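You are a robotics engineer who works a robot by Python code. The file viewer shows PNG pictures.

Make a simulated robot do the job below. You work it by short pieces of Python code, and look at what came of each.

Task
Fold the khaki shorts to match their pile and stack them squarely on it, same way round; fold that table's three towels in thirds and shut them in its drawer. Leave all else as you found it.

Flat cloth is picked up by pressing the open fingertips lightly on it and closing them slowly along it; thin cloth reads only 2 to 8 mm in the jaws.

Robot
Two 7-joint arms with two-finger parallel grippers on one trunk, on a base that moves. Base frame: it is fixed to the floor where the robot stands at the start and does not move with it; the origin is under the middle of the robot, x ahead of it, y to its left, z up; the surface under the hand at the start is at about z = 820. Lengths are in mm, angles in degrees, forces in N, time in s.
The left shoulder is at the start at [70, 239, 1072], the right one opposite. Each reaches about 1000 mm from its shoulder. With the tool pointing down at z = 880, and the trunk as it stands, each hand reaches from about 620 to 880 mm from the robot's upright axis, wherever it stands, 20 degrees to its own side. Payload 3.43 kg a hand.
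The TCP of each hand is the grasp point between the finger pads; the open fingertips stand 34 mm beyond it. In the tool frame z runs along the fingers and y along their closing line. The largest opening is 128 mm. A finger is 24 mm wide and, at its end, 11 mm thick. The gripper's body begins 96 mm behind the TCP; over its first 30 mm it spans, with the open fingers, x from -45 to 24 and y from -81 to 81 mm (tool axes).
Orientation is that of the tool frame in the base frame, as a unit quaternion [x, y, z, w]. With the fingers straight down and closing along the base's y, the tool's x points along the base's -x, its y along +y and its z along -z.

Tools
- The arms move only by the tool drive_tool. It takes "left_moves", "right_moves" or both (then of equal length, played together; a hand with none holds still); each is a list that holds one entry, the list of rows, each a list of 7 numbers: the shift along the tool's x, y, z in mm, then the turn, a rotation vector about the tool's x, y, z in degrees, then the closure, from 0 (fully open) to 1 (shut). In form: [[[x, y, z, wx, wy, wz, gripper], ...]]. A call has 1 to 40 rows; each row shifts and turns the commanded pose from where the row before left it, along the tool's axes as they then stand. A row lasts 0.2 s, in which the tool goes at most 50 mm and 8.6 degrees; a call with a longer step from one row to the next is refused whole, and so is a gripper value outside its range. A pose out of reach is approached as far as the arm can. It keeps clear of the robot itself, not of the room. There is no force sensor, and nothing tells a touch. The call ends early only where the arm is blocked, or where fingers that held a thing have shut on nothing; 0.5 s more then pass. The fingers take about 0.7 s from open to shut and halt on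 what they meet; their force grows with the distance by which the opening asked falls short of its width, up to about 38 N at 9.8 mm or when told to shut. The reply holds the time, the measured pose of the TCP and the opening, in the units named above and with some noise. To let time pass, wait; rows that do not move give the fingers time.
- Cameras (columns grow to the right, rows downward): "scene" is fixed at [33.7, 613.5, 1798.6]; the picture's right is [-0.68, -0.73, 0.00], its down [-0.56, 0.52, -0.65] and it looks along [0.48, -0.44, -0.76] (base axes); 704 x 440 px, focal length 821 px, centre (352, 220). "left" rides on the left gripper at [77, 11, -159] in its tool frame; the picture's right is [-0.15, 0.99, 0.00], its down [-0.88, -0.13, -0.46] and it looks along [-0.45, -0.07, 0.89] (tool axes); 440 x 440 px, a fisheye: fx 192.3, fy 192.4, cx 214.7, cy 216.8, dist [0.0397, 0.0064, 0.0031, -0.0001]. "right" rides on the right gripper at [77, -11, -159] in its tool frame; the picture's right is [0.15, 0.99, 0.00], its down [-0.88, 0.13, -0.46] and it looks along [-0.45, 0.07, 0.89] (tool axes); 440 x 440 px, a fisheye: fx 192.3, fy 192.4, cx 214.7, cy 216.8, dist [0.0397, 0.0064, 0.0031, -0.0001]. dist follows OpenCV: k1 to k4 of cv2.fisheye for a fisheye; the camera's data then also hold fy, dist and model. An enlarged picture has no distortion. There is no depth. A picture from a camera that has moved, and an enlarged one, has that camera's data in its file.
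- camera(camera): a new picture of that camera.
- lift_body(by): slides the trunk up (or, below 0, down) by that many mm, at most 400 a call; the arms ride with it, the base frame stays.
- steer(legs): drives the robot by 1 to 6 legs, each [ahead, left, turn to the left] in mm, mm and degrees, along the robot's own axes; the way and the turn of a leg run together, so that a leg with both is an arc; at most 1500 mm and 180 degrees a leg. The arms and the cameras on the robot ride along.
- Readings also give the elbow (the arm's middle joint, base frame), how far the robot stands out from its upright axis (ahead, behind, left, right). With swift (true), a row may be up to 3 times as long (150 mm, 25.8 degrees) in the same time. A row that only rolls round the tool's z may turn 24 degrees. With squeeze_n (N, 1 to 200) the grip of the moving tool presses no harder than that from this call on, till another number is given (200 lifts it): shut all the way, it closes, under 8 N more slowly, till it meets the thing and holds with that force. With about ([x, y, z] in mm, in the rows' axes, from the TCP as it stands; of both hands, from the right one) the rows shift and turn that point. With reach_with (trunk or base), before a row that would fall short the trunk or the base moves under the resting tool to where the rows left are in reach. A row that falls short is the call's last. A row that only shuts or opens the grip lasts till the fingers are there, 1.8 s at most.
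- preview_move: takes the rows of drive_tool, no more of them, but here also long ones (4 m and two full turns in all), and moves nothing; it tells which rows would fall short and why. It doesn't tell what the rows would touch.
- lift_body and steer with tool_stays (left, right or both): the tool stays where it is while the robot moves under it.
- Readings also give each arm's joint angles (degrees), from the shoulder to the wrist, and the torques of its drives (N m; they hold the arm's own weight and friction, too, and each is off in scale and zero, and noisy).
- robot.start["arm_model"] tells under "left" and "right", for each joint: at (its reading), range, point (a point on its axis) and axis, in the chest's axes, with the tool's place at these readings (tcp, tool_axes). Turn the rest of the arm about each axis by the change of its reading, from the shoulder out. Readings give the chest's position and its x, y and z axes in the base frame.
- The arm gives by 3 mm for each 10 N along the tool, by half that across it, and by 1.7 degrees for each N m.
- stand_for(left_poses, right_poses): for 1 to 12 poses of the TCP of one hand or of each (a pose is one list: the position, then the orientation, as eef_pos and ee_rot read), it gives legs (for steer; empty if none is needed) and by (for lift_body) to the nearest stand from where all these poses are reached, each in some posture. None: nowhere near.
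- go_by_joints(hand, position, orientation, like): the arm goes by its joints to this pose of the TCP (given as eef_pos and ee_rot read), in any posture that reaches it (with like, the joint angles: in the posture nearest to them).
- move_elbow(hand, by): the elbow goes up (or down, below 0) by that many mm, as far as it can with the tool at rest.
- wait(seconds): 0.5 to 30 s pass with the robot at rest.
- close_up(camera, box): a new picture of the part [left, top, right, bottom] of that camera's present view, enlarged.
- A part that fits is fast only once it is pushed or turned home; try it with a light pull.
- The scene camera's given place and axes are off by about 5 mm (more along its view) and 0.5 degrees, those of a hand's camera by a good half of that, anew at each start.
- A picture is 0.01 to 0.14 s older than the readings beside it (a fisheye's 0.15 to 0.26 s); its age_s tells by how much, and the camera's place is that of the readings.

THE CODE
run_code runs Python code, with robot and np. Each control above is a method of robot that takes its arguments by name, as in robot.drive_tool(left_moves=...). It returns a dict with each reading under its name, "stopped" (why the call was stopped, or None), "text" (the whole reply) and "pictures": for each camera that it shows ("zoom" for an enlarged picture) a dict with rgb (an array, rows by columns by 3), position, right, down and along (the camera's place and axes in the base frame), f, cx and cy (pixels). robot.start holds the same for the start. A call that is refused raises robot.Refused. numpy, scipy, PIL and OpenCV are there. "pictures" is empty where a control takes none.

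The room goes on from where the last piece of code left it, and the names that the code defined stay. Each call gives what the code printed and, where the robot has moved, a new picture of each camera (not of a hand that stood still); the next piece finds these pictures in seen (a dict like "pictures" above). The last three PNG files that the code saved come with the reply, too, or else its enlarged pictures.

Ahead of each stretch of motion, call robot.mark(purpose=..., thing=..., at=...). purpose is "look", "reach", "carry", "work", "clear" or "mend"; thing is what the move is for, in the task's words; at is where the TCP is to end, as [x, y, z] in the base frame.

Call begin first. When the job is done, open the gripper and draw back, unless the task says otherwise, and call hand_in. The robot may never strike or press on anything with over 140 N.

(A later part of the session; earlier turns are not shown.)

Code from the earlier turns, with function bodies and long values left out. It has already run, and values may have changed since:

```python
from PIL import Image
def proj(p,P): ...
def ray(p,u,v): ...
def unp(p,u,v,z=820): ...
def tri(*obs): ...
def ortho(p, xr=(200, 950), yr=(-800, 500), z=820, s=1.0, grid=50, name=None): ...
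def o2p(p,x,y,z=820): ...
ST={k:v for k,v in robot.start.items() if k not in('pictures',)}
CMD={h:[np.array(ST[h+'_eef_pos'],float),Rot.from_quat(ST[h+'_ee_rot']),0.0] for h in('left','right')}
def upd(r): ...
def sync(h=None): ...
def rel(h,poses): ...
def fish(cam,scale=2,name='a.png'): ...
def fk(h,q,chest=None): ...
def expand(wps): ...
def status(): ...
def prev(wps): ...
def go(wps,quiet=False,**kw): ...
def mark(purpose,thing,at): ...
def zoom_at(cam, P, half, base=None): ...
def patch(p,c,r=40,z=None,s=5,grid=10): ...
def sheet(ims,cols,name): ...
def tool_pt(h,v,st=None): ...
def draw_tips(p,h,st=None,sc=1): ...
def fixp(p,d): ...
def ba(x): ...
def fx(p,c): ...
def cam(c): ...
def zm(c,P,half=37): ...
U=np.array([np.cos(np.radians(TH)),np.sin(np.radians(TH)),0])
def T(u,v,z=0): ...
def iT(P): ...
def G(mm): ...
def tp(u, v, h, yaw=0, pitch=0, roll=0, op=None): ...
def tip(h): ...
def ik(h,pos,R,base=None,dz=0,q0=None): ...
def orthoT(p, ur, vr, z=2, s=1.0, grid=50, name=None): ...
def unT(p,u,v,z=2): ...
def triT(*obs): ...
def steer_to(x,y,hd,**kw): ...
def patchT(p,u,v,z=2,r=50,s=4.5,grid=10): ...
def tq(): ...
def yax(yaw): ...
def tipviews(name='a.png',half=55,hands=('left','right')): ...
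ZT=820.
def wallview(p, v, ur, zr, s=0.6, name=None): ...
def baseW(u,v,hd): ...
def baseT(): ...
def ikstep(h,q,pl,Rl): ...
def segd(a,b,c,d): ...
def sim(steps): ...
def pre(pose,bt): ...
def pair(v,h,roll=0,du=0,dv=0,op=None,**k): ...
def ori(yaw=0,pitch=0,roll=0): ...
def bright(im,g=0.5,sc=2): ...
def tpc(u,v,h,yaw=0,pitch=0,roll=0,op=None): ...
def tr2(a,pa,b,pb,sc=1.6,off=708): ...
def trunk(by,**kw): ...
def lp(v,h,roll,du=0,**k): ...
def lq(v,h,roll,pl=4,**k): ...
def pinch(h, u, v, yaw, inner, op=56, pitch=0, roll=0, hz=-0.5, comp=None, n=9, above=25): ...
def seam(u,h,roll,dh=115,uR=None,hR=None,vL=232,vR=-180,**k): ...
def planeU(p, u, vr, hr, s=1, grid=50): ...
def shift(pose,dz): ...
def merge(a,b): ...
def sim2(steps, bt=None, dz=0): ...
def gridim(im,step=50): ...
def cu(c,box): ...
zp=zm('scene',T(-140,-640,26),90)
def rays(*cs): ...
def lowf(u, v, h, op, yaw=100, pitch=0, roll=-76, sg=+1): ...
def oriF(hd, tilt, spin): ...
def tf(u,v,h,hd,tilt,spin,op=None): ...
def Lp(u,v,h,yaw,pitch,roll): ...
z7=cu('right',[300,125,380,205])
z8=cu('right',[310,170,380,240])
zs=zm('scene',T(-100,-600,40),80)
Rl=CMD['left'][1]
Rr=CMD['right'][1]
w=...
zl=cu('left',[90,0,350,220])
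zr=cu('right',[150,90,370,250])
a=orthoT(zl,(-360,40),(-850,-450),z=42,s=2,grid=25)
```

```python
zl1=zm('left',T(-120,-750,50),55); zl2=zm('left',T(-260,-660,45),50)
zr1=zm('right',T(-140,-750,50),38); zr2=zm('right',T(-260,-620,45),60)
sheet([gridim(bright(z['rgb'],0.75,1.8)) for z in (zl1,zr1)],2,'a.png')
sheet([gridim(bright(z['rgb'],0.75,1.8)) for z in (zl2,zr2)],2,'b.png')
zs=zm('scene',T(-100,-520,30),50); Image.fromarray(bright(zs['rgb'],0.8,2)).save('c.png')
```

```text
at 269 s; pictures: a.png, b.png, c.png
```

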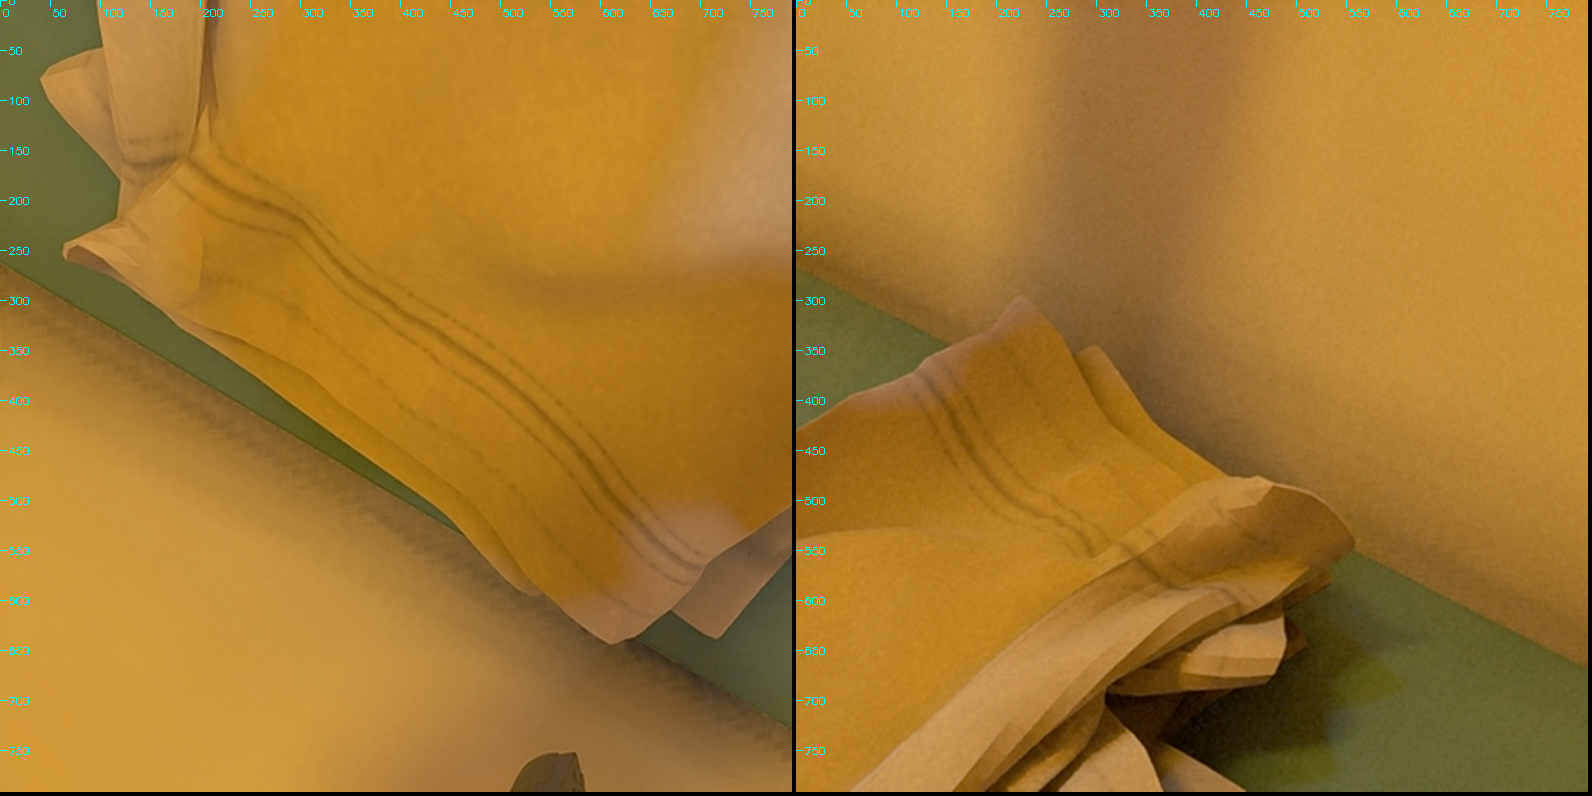

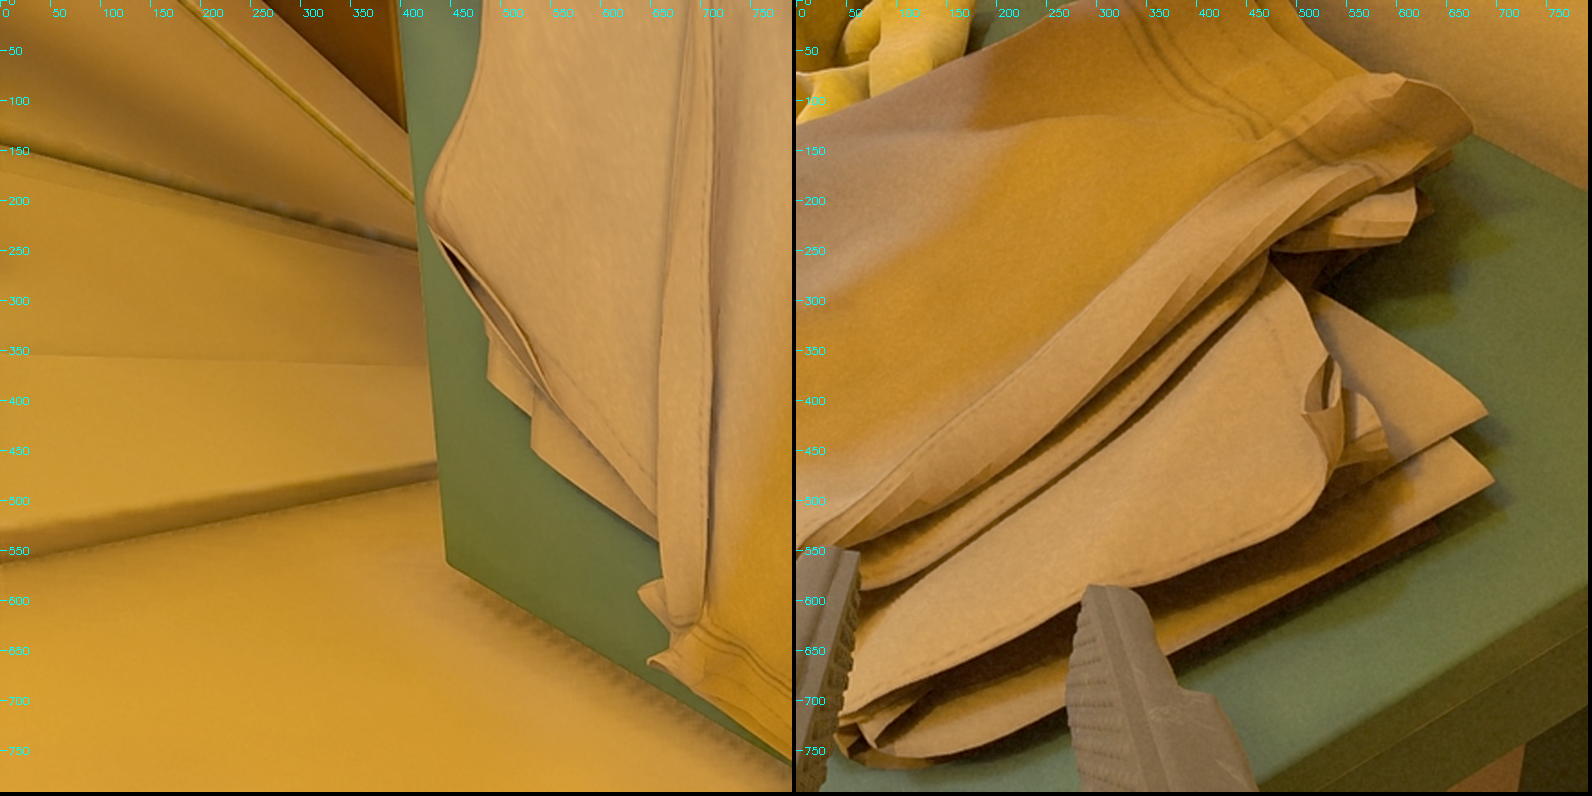

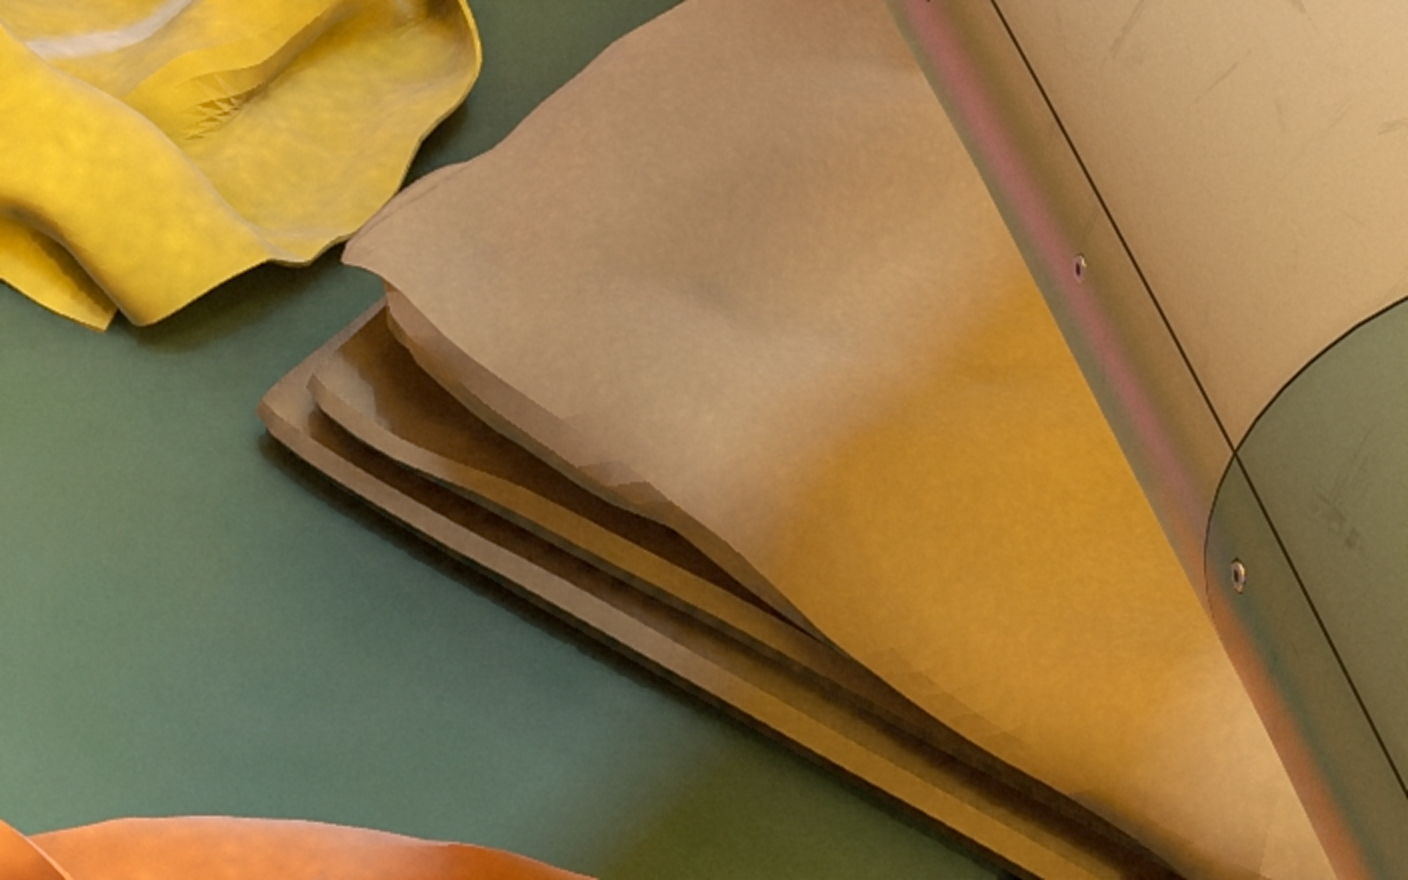

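```python
def t2(a,pa,b,pb,s=1.8):
    X,res=tri((a,pa[0]/s,pa[1]/s),(b,pb[0]/s,pb[1]/s)); return iT(X).round().tolist(),res.tolist()
print('spine waist top',t2(zl1,(612,643),zr1,(225,296)))
print('spine waist seam',t2(zl1,(700,575),zr1,(130,365)))
print('second layer',t2(zl1,(530,595),zr1,(302,346)))
print('B corner',t2(zl1,(66,250),zr1,(470,480)), t2(zl1,(66,250),zr1,(555,540)))
print('B seam at waist seam',t2(zl1,(190,155),zr1,(325,545)))
print('A waist corner',t2(zl1,(42,78),zr1,(480,670)))
print('A hem corner',t2(zl2,(430,232),zr2,(512,410)))
print('pile hem',t2(zl2,(531,450),zr2,(692,412)),t2(zl2,(488,380),zr2,(698,482)))
print('crotch corner',rays((zs['position'],unp(zs,345/2,258/2,ZT+50)),(zl['position'],T(-12,-512,42))))
```

```text
spine waist top ([-51.0, -768.0, 63.0], [0.5, 0.5])
spine waist seam ([-41.0, -736.0, 55.0], [0.7, 0.7])
second layer ([-78.0, -777.0, 50.0], [0.5, 0.5])
B corner ([-212.0, -739.0, 73.0], [2.9, 2.9]) ([-219.0, -757.0, 50.0], [1.1, 1.1])
B seam at waist seam ([-197.0, -708.0, 67.0], [1.2, 1.2])
A waist corner ([-233.0, -726.0, 39.0], [2.4, 2.4])
A hem corner ([-299.0, -647.0, 67.0], [1.6, 1.6])
pile hem ([-292.0, -707.0, 19.0], [1.7, 1.7]) ([-311.0, -694.0, 15.0], [1.7, 1.7])
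crotch corner [ -13.7 -513.4   50.4]
at 269 s; pictures: none, as the robot has not moved
```

```python
def lf(u,v,h,op,hd=-20,tilt=72,spin=90):
    R=oriF(hd,tilt,spin); return (T(u,v,h)-R.apply([0,op/2,34]),R,G(op))
p=lf(-224,-735,28,48); print(iT(p[0]+p[1].apply([0,24,34])),iT(p[0]+p[1].apply([0,-24,34])),iT(p[0]+p[1].apply([77,-11,-159])))
w=[{'right':tf(-345,-660,95,-18,68,115,48),'v':45},{'right':lf(-275,-722,32,48),'v':35},{'right':lf(-240,-734,27,48),'v':14}]
sim([('arms',w)]); prev(w)
mark('reach','khaki shorts waistband',w[-1]['right'][0])
go(w)
zr=zm('right',T(-220,-738,45),45); zl=zm('left',T(-220,-738,45),35)
sheet([bright(zr['rgb'],0.75,1.8),np.array(orthoT(zl,(-290,-150),(-800,-660),z=48,s=5.5,grid=10))],2,'a.png')
```

```text
[-224. -735.   28.] [-210.1 -740.1   73.7] [-412.7 -748.3  120.9]
  gap 262 vmin -730 | r e0 q[53, 33, -75, 110, 9, -42, -59] el[-915, -646, 189]
  gap 224 vmin -756 | r e0 q[47, 21, -65, 86, 10, -28, -47] el[-846, -605, 139]
  gap 201 vmin -768 | r e0 q[50, 17, -66, 78, 11, -25, -48] el[-809, -602, 148]
12 rows: every row is in reach
left [576.3, -637.7, 1041.6] err [ 0.3 -0.8  0.6] 0.2 open 56.5 elbow [435.0, -230.0, 1263.0] q [95.1, 23.5, -96.6, 54.9, 82.2, -68.8, 46.0]
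right [384.0, -699.3, 881.1] err [-1.  -0.8  0.8] 0.3 open 47.8 elbow [-172.0, -614.0, 974.0] q [50.4, 16.8, -65.9, 77.6, 11.9, -24.4, -48.5]
chest [-153.6, -96.9, 1231.0] base [-155.8, -90.9, -51.8] t 271.6
at 272 s; pictures: scene, right, a.png
```

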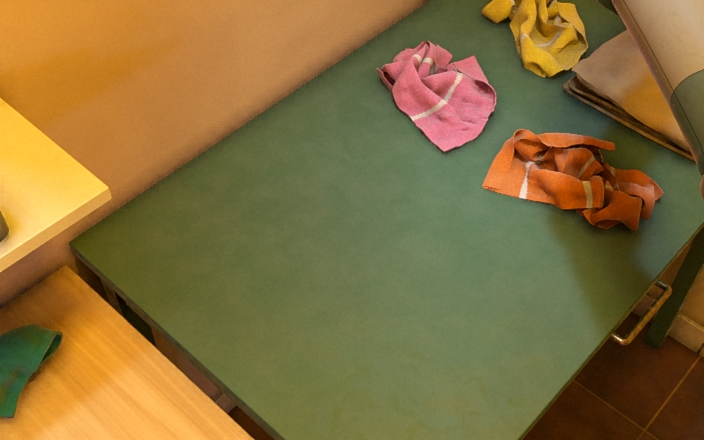

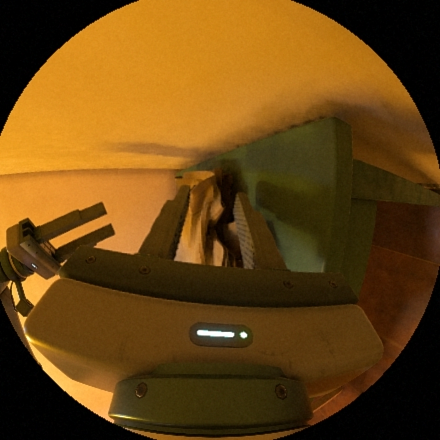

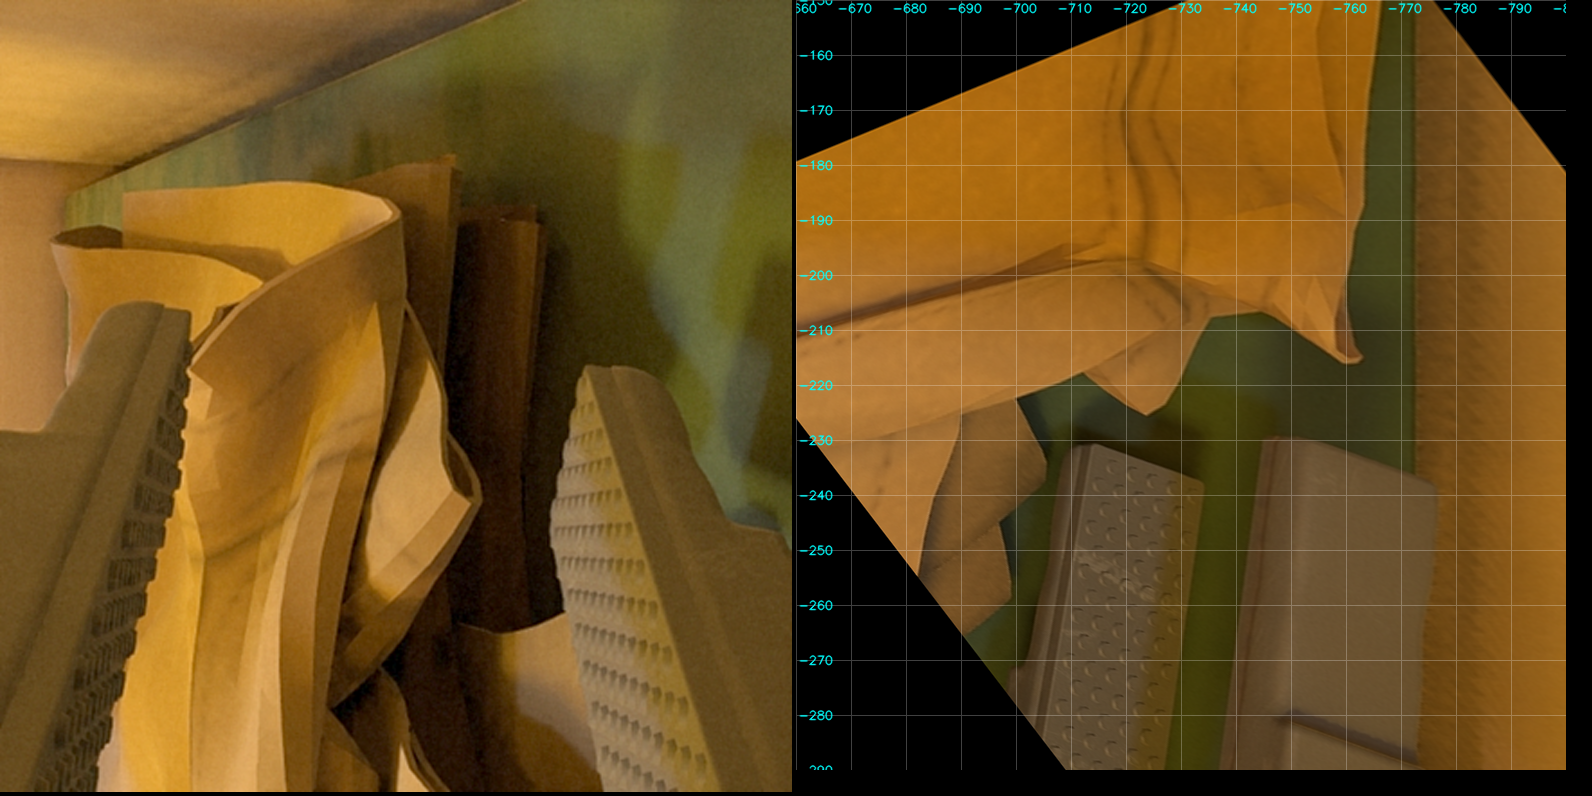

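```python
w=[{'right':lf(-217,-735,28,48),'v':12},{'right':lf(-214,-735,40,42),'v':8},{'right':lf(-203,-736,40,30),'v':8},{'right':lf(-200,-736,40,8),'n':3}]
prev(w)
mark('work','khaki shorts waistband',lf(-178,-738,40,8)[0])
go(w,quiet=True)
w=[{'right':lf(-180,-738,40,8),'v':7}]
go(w)
zr=zm('right',T(-200,-738,45),45); pl=cam('left'); zl=cu('left',[90,0,350,220])
sheet([bright(zr['rgb'],0.75,1.8),np.array(orthoT(zl,(-360,40),(-850,-450),z=42,s=2,grid=25))],2,'a.png')
```

```text
9 rows: every row is in reach
left [576.8, -637.6, 1041.4] err [ 0.8 -0.7  0.4] 0.2 open 56.5 elbow [436.0, -230.0, 1264.0] q [95.1, 23.6, -96.6, 55.0, 82.2, -68.8, 46.1]
right [439.3, -697.4, 874.3] err [ 0.1 -1.1 -0. ] 0.2 open 7.8 elbow [-114.0, -593.0, 985.0] q [53.1, 8.9, -66.6, 65.0, 11.7, -20.1, -48.9]
chest [-152.7, -97.0, 1231.0] base [-155.7, -90.9, -51.8] t 275.7
at 276 s; pictures: scene, right, a.png
```

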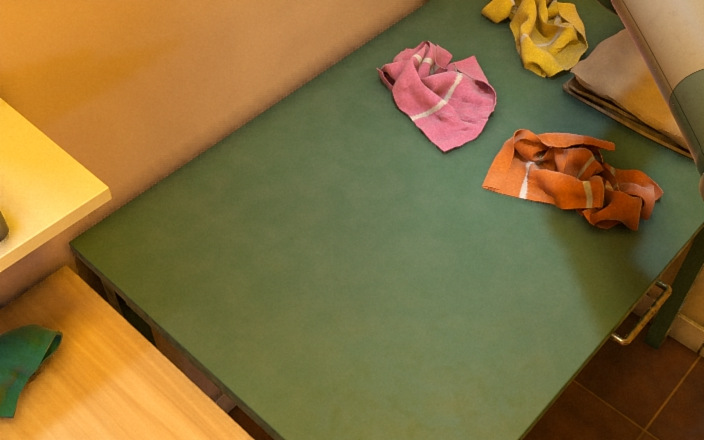

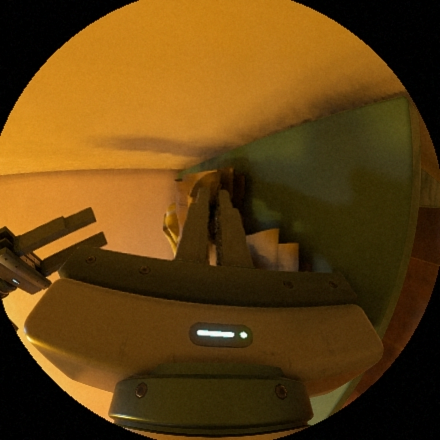

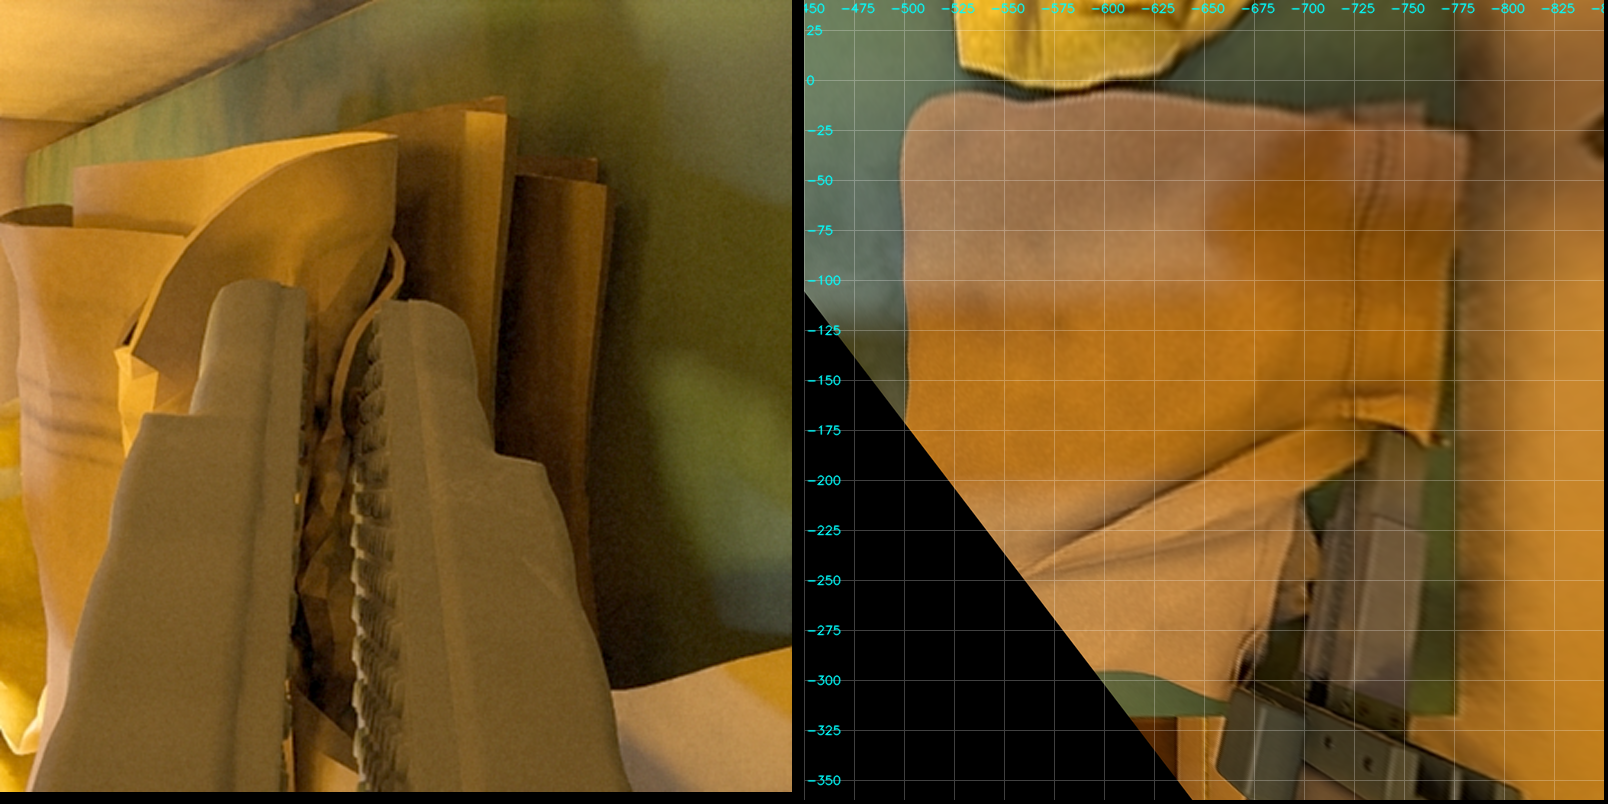

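```python
w=[{'right':lf(-192,-737,39,8),'v':7},{'right':lf(-196,-736,38,26),'n':2},{'right':lf(-250,-722,42,30),'v':14},{'right':tf(-300,-680,100,-20,62,95,34),'v':35}]
prev(w)
mark('clear','khaki shorts',w[-1]['right'][0])
go(w)
zr=cu('right',[110,60,330,280]); pl=cam('left'); zl=cu('left',[90,0,350,220])
sheet([bright(zr['rgb'],0.75,1.8),np.array(orthoT(zl,(-360,40),(-850,-450),z=45,s=2,grid=25))],2,'a.png')
```

```text
11 rows: every row is in reach
left [576.8, -637.9, 1041.2] err [ 0.8 -1.   0.2] 0.2 open 56.5 elbow [435.0, -230.0, 1263.0] q [95.1, 23.5, -96.6, 54.9, 82.2, -68.8, 46.0]
right [316.7, -648.6, 935.7] err [ 0.6 -0.7 -0.3] 0.3 open 34.8 elbow [-217.0, -658.0, 1016.0] q [55.9, 25.6, -70.7, 101.6, 20.5, -47.7, -49.5]
chest [-153.0, -97.2, 1230.9] base [-155.7, -90.9, -51.8] t 278.7
at 279 s; pictures: scene, right, a.png
```

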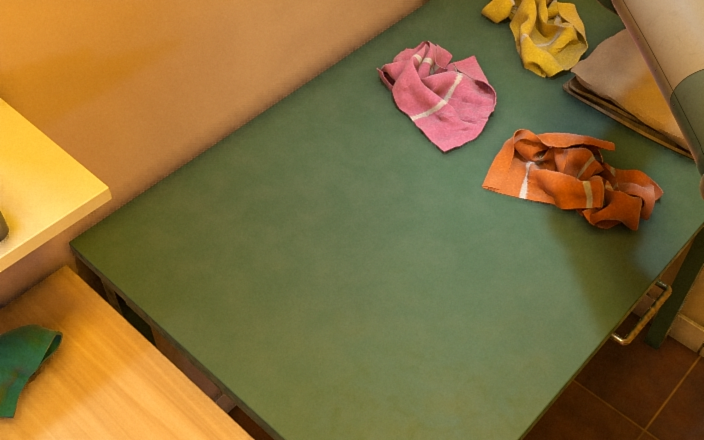

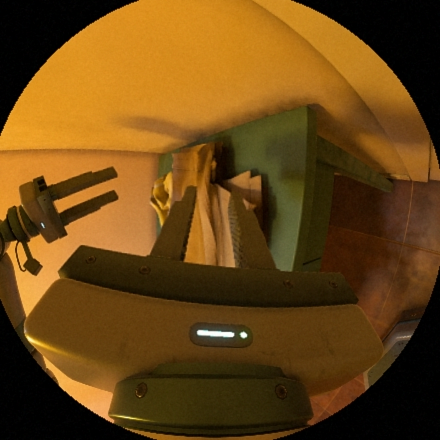

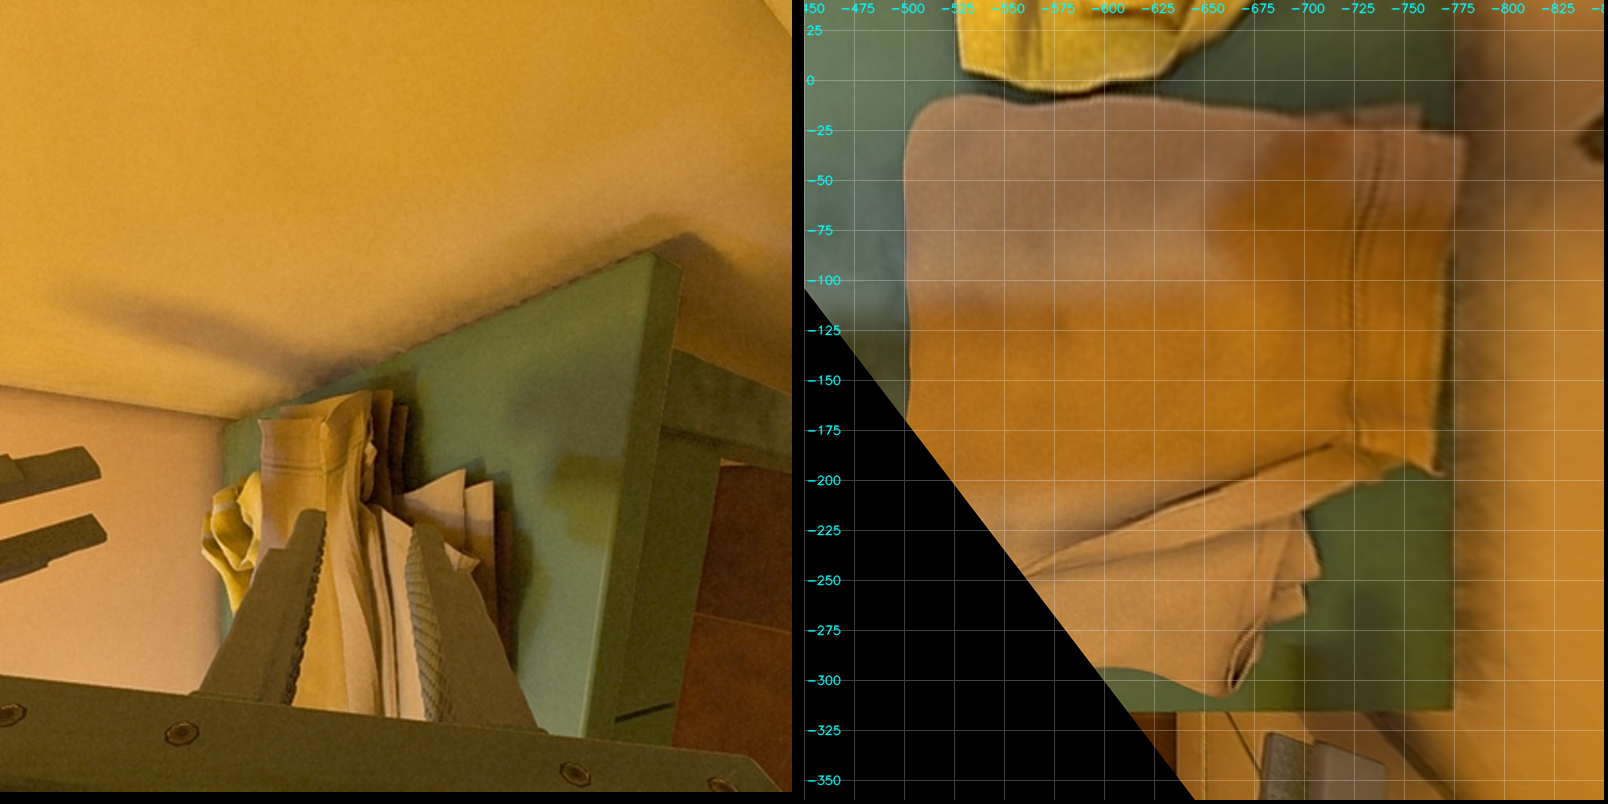

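```python
zr=cu('right',[205,155,285,235]); zl=zm('left',T(-260,-690,25),32)
sheet([gridim(bright(z['rgb'],0.75,1.8)) for z in (zl,zr)],2,'a.png')
zs=zm('scene',T(-150,-500,20),90)
a=orthoT(zs,(-340,40),(-650,-440),z=13,s=2.2,grid=25); b=orthoT(zp,(-340,40),(-650,-440),z=13,s=2.2,grid=25)
sheet([np.array(a),np.array(b)],2,'b.png')
```

```text
at 279 s; pictures: a.png, b.png
```

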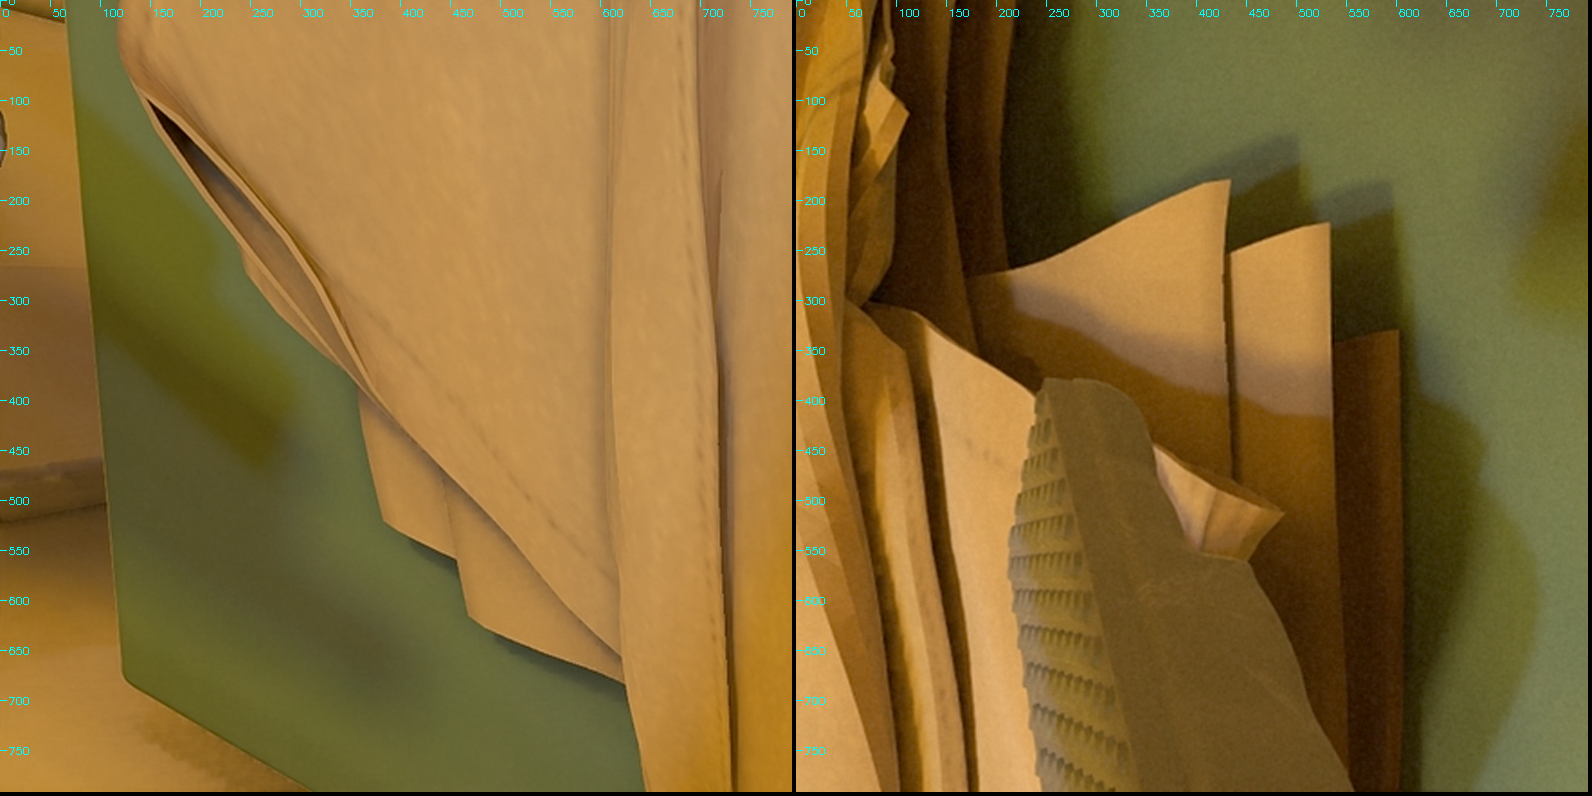

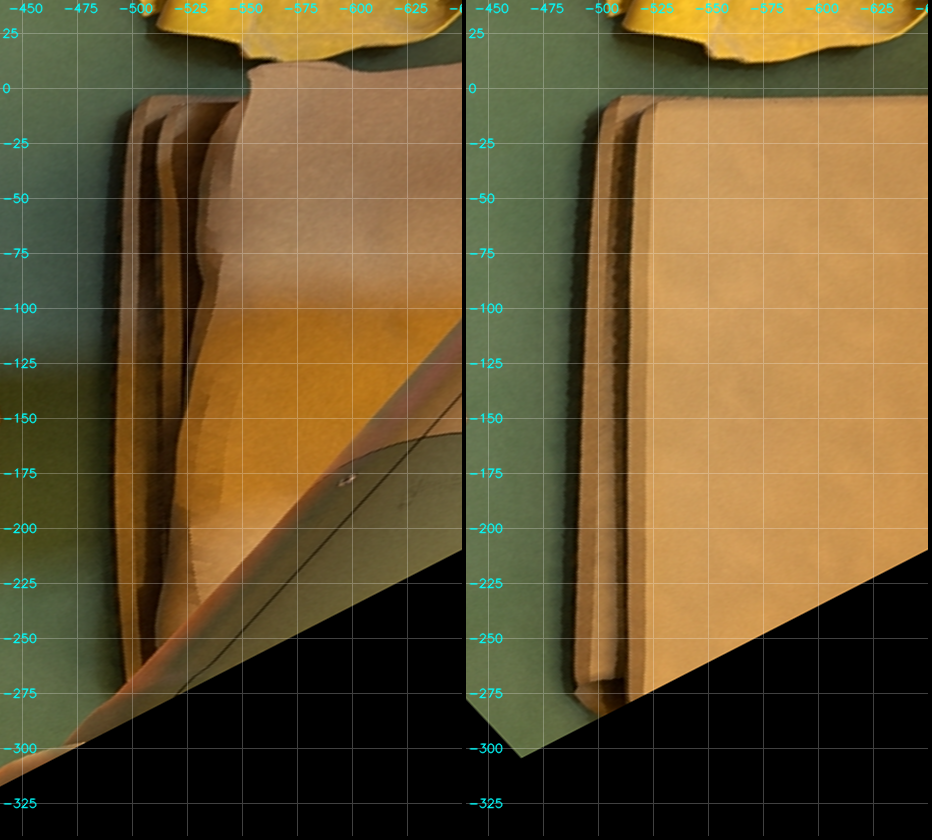

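```python
print('upper',t2(zl,(470,618),zr,(434,180)))
print('second',t2(zl,(385,522),zr,(533,223)))
print('third',t2(zl,(245,270),zr,(602,330)), unT(zr,602/1.8,330/1.8,2), unT(zr,602/1.8,330/1.8,6))
print('our B hem',t2(zl,(245,270),zr,(487,513)))
zl3=zm('left',T(-220,-660,55),45); zr3=zm('right',T(-220,-660,55),45)
sheet([gridim(bright(z['rgb'],0.8,1.8)) for z in (zl3,zr3)],2,'a.png')
```

```text
upper ([-258.0, -721.0, 15.0], [1.1, 1.1])
second ([-278.0, -714.0, 13.0], [1.1, 1.1])
third ([-303.0, -692.0, 18.0], [6.3, 6.3]) [-284.2 -698.4    2. ] [-288.1 -698.4    6. ]
our B hem ([-296.0, -676.0, 34.0], [3.7, 3.7])
at 279 s; pictures: a.png
```

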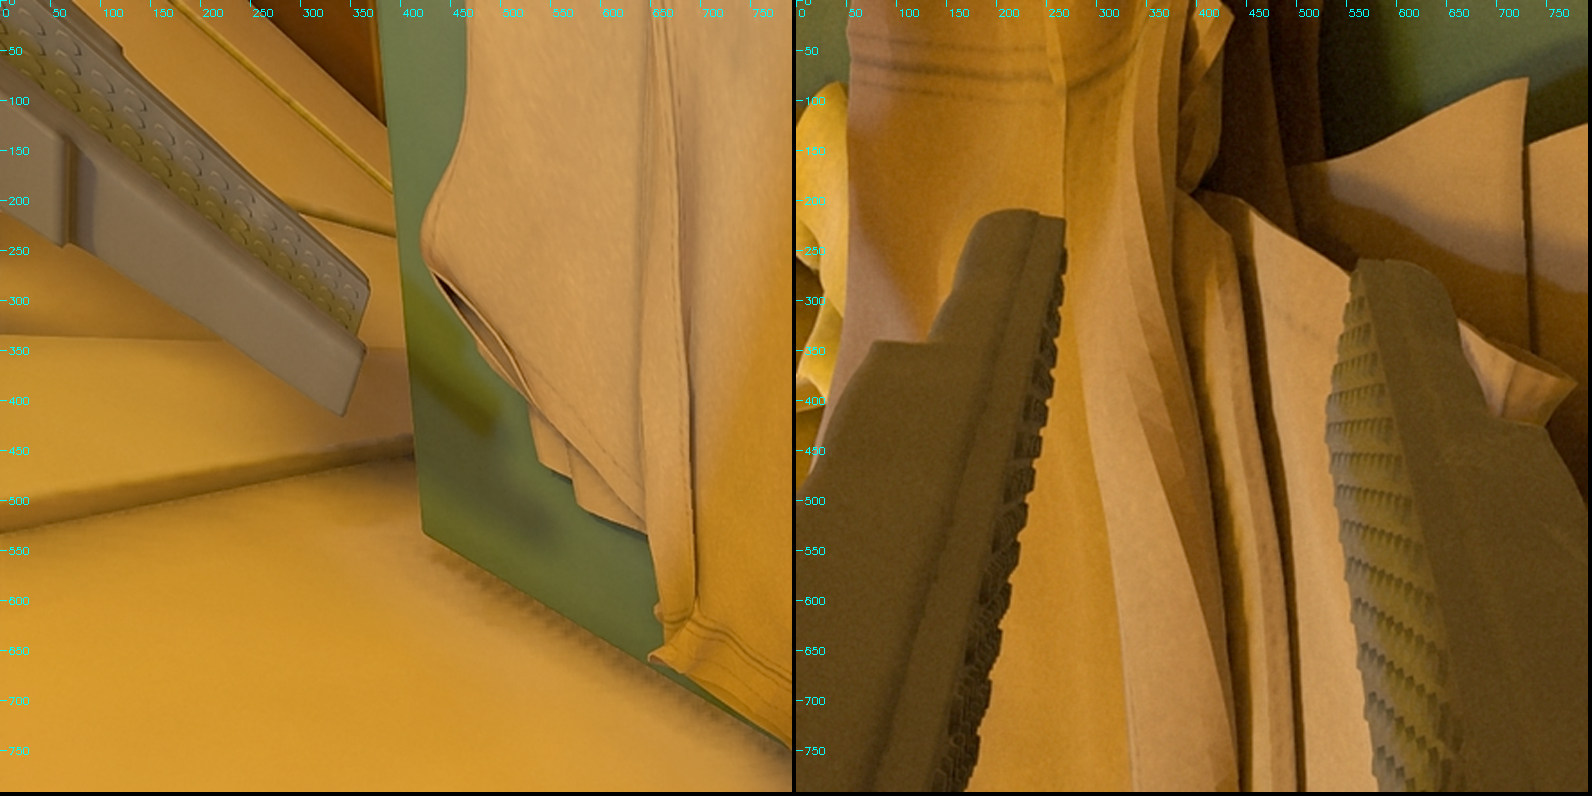

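```python
def lowest(u,v,h,hd,tilt,spin,op):
    # pose with the lowest corner of the fingertips at (u,v,h)
    R=oriF(hd,tilt,spin); cs=[np.array([x,y,34.]) for x in(-11,11) for y in(-op/2-9,op/2+9)]
    zs_=[R.apply(c)[2] for c in cs]; m=min(zs_); c=np.mean([c for c,z_ in zip(cs,zs_) if z_<m+1.5],axis=0)
    return (T(u,v,h)-R.apply(c),R,G(op))
w=[{'right':lowest(-252,-706,85,-30,25,90,0),'v':30},{'right':lowest(-246,-711,28,-30,20,90,0),'v':25},{'right':lowest(-246,-711,3,-30,20,90,0),'v':10}]
w2=[{'right':lowest(-277,-699,3,-30,18,90,0),'v':8}]
sim([('arms',w+w2)]); prev(w+w2)
```

```text
gap 83 vmin -763 | r e0 q[75, 4, -73, 63, 57, -75, -60] el[-679, -620, 305]
  gap 90 vmin -777 | r e0 q[73, -2, -74, 49, 59, -72, -67] el[-648, -592, 292]
  gap 110 vmin -777 | r e0 q[71, -3, -75, 47, 58, -70, -68] el[-646, -586, 281]
  gap 120 vmin -775 | r e0 q[70, 2, -75, 57, 58, -74, -63] el[-675, -606, 272]
16 rows: every row is in reach
at 279 s; pictures: scene
```

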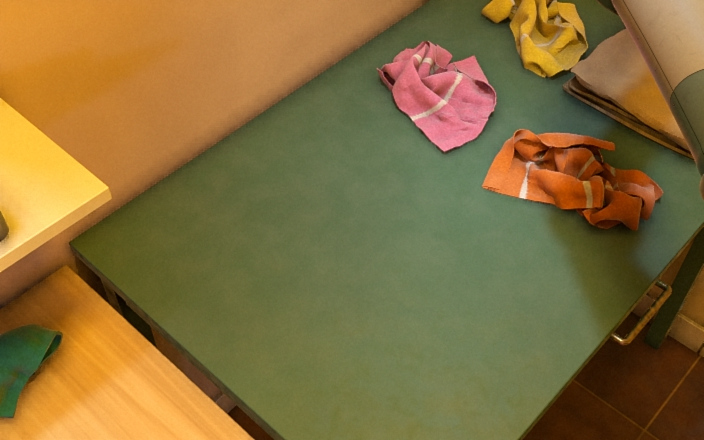

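```python
mark('mend','pile of folded shorts (hem corner)',w2[-1]['right'][0])
go(w,quiet=True); print(tip('right'),(np.array(ST['right_eef_pos'])-CMD['right'][0]).round(1))
go(w2+[{'right':lowest(-279,-700,30,-30,18,90,0),'v':14},{'right':lowest(-300,-705,85,-30,28,90,0),'v':30}])
zr=zm('right',T(-270,-700,15),50); zl=zm('left',T(-260,-690,25),32)
sheet([gridim(bright(z['rgb'],0.75,1.8)) for z in (zl,zr)],2,'a.png')
```

```text
[-236.8 -715.2   15.6] [1.7 0.3 9.4]
left [576.7, -637.4, 1041.9] err [ 0.7 -0.5  0.9] 0.2 open 56.5 elbow [436.0, -229.0, 1264.0] q [95.1, 23.6, -96.6, 55.1, 82.2, -68.8, 46.1]
right [340.1, -677.2, 939.8] err [0.4 0.3 0.6] 0.3 open 0.0 elbow [-98.0, -653.0, 1108.0] q [71.8, 12.3, -72.2, 78.8, 52.8, -76.3, -53.6]
chest [-153.0, -97.2, 1230.7] base [-155.8, -90.9, -51.8] t 283.7
at 284 s; pictures: scene, right, a.png
```

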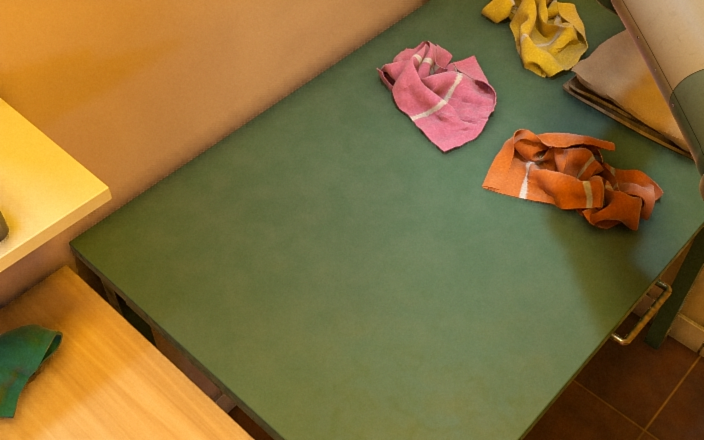

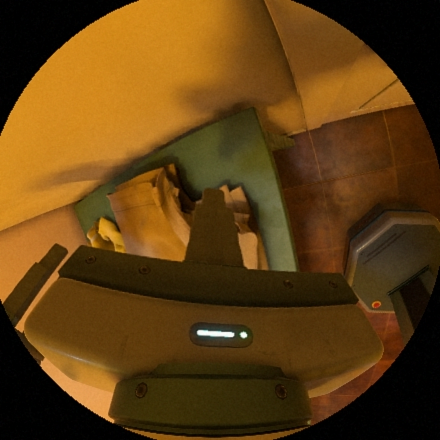

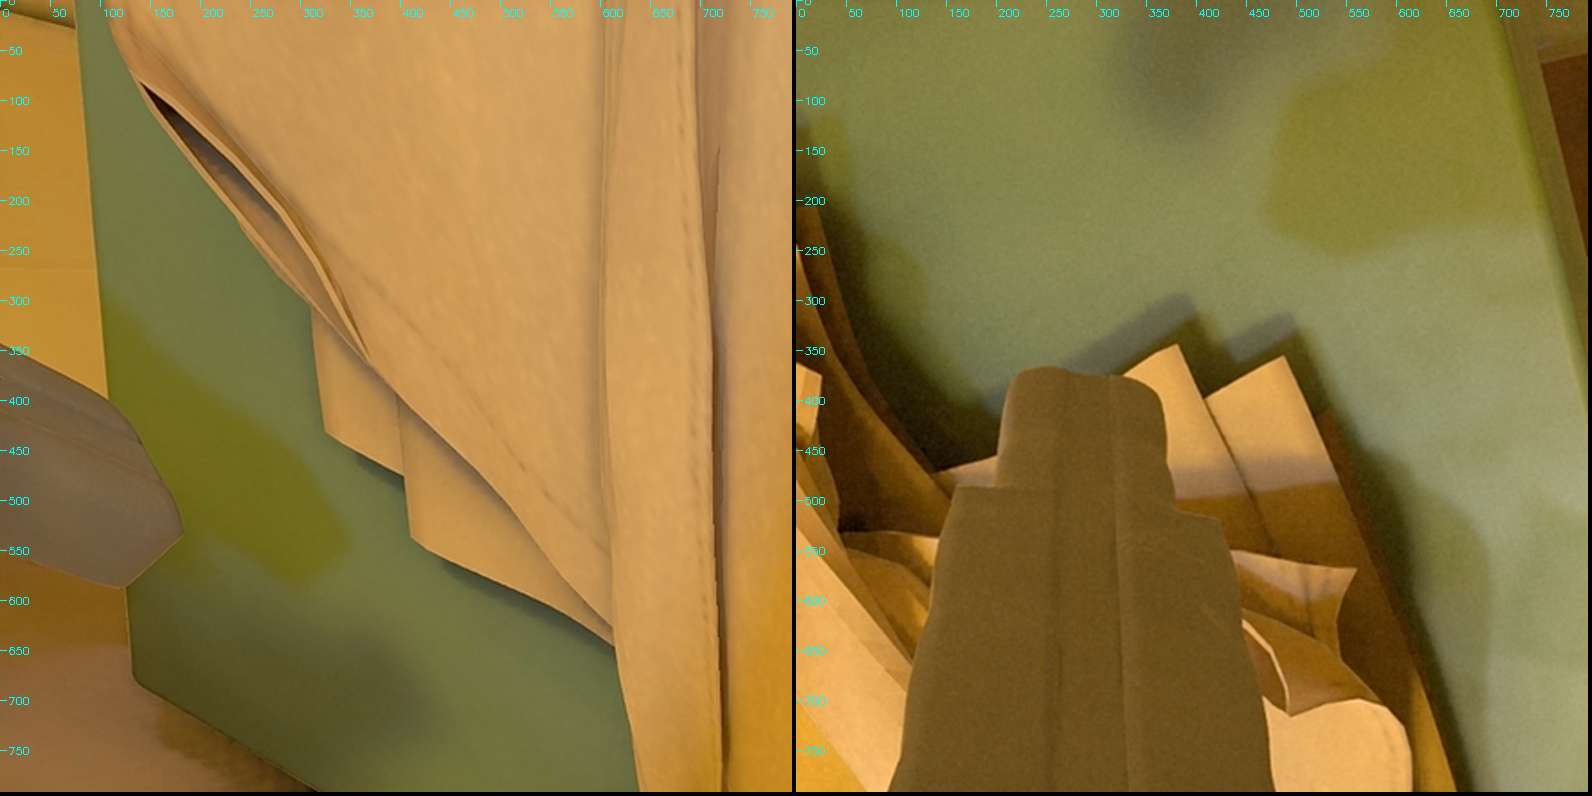

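```python
zo=zm('scene',T(-140,-330,20),62); zk=zm('scene',T(160,-350,20),45); zy=zm('scene',T(140,-630,20),40)
Image.fromarray(bright(zo['rgb'],0.9,2)).save('a.png');Image.fromarray(bright(zk['rgb'],0.9,2)).save('b.png')
zy2=zm('left',T(140,-630,20),62)
sheet([bright(zy['rgb'],0.9,1.6),bright(zy2['rgb'],0.9,1.8)],2,'c.png')
```

```text
at 284 s; pictures: a.png, b.png
```

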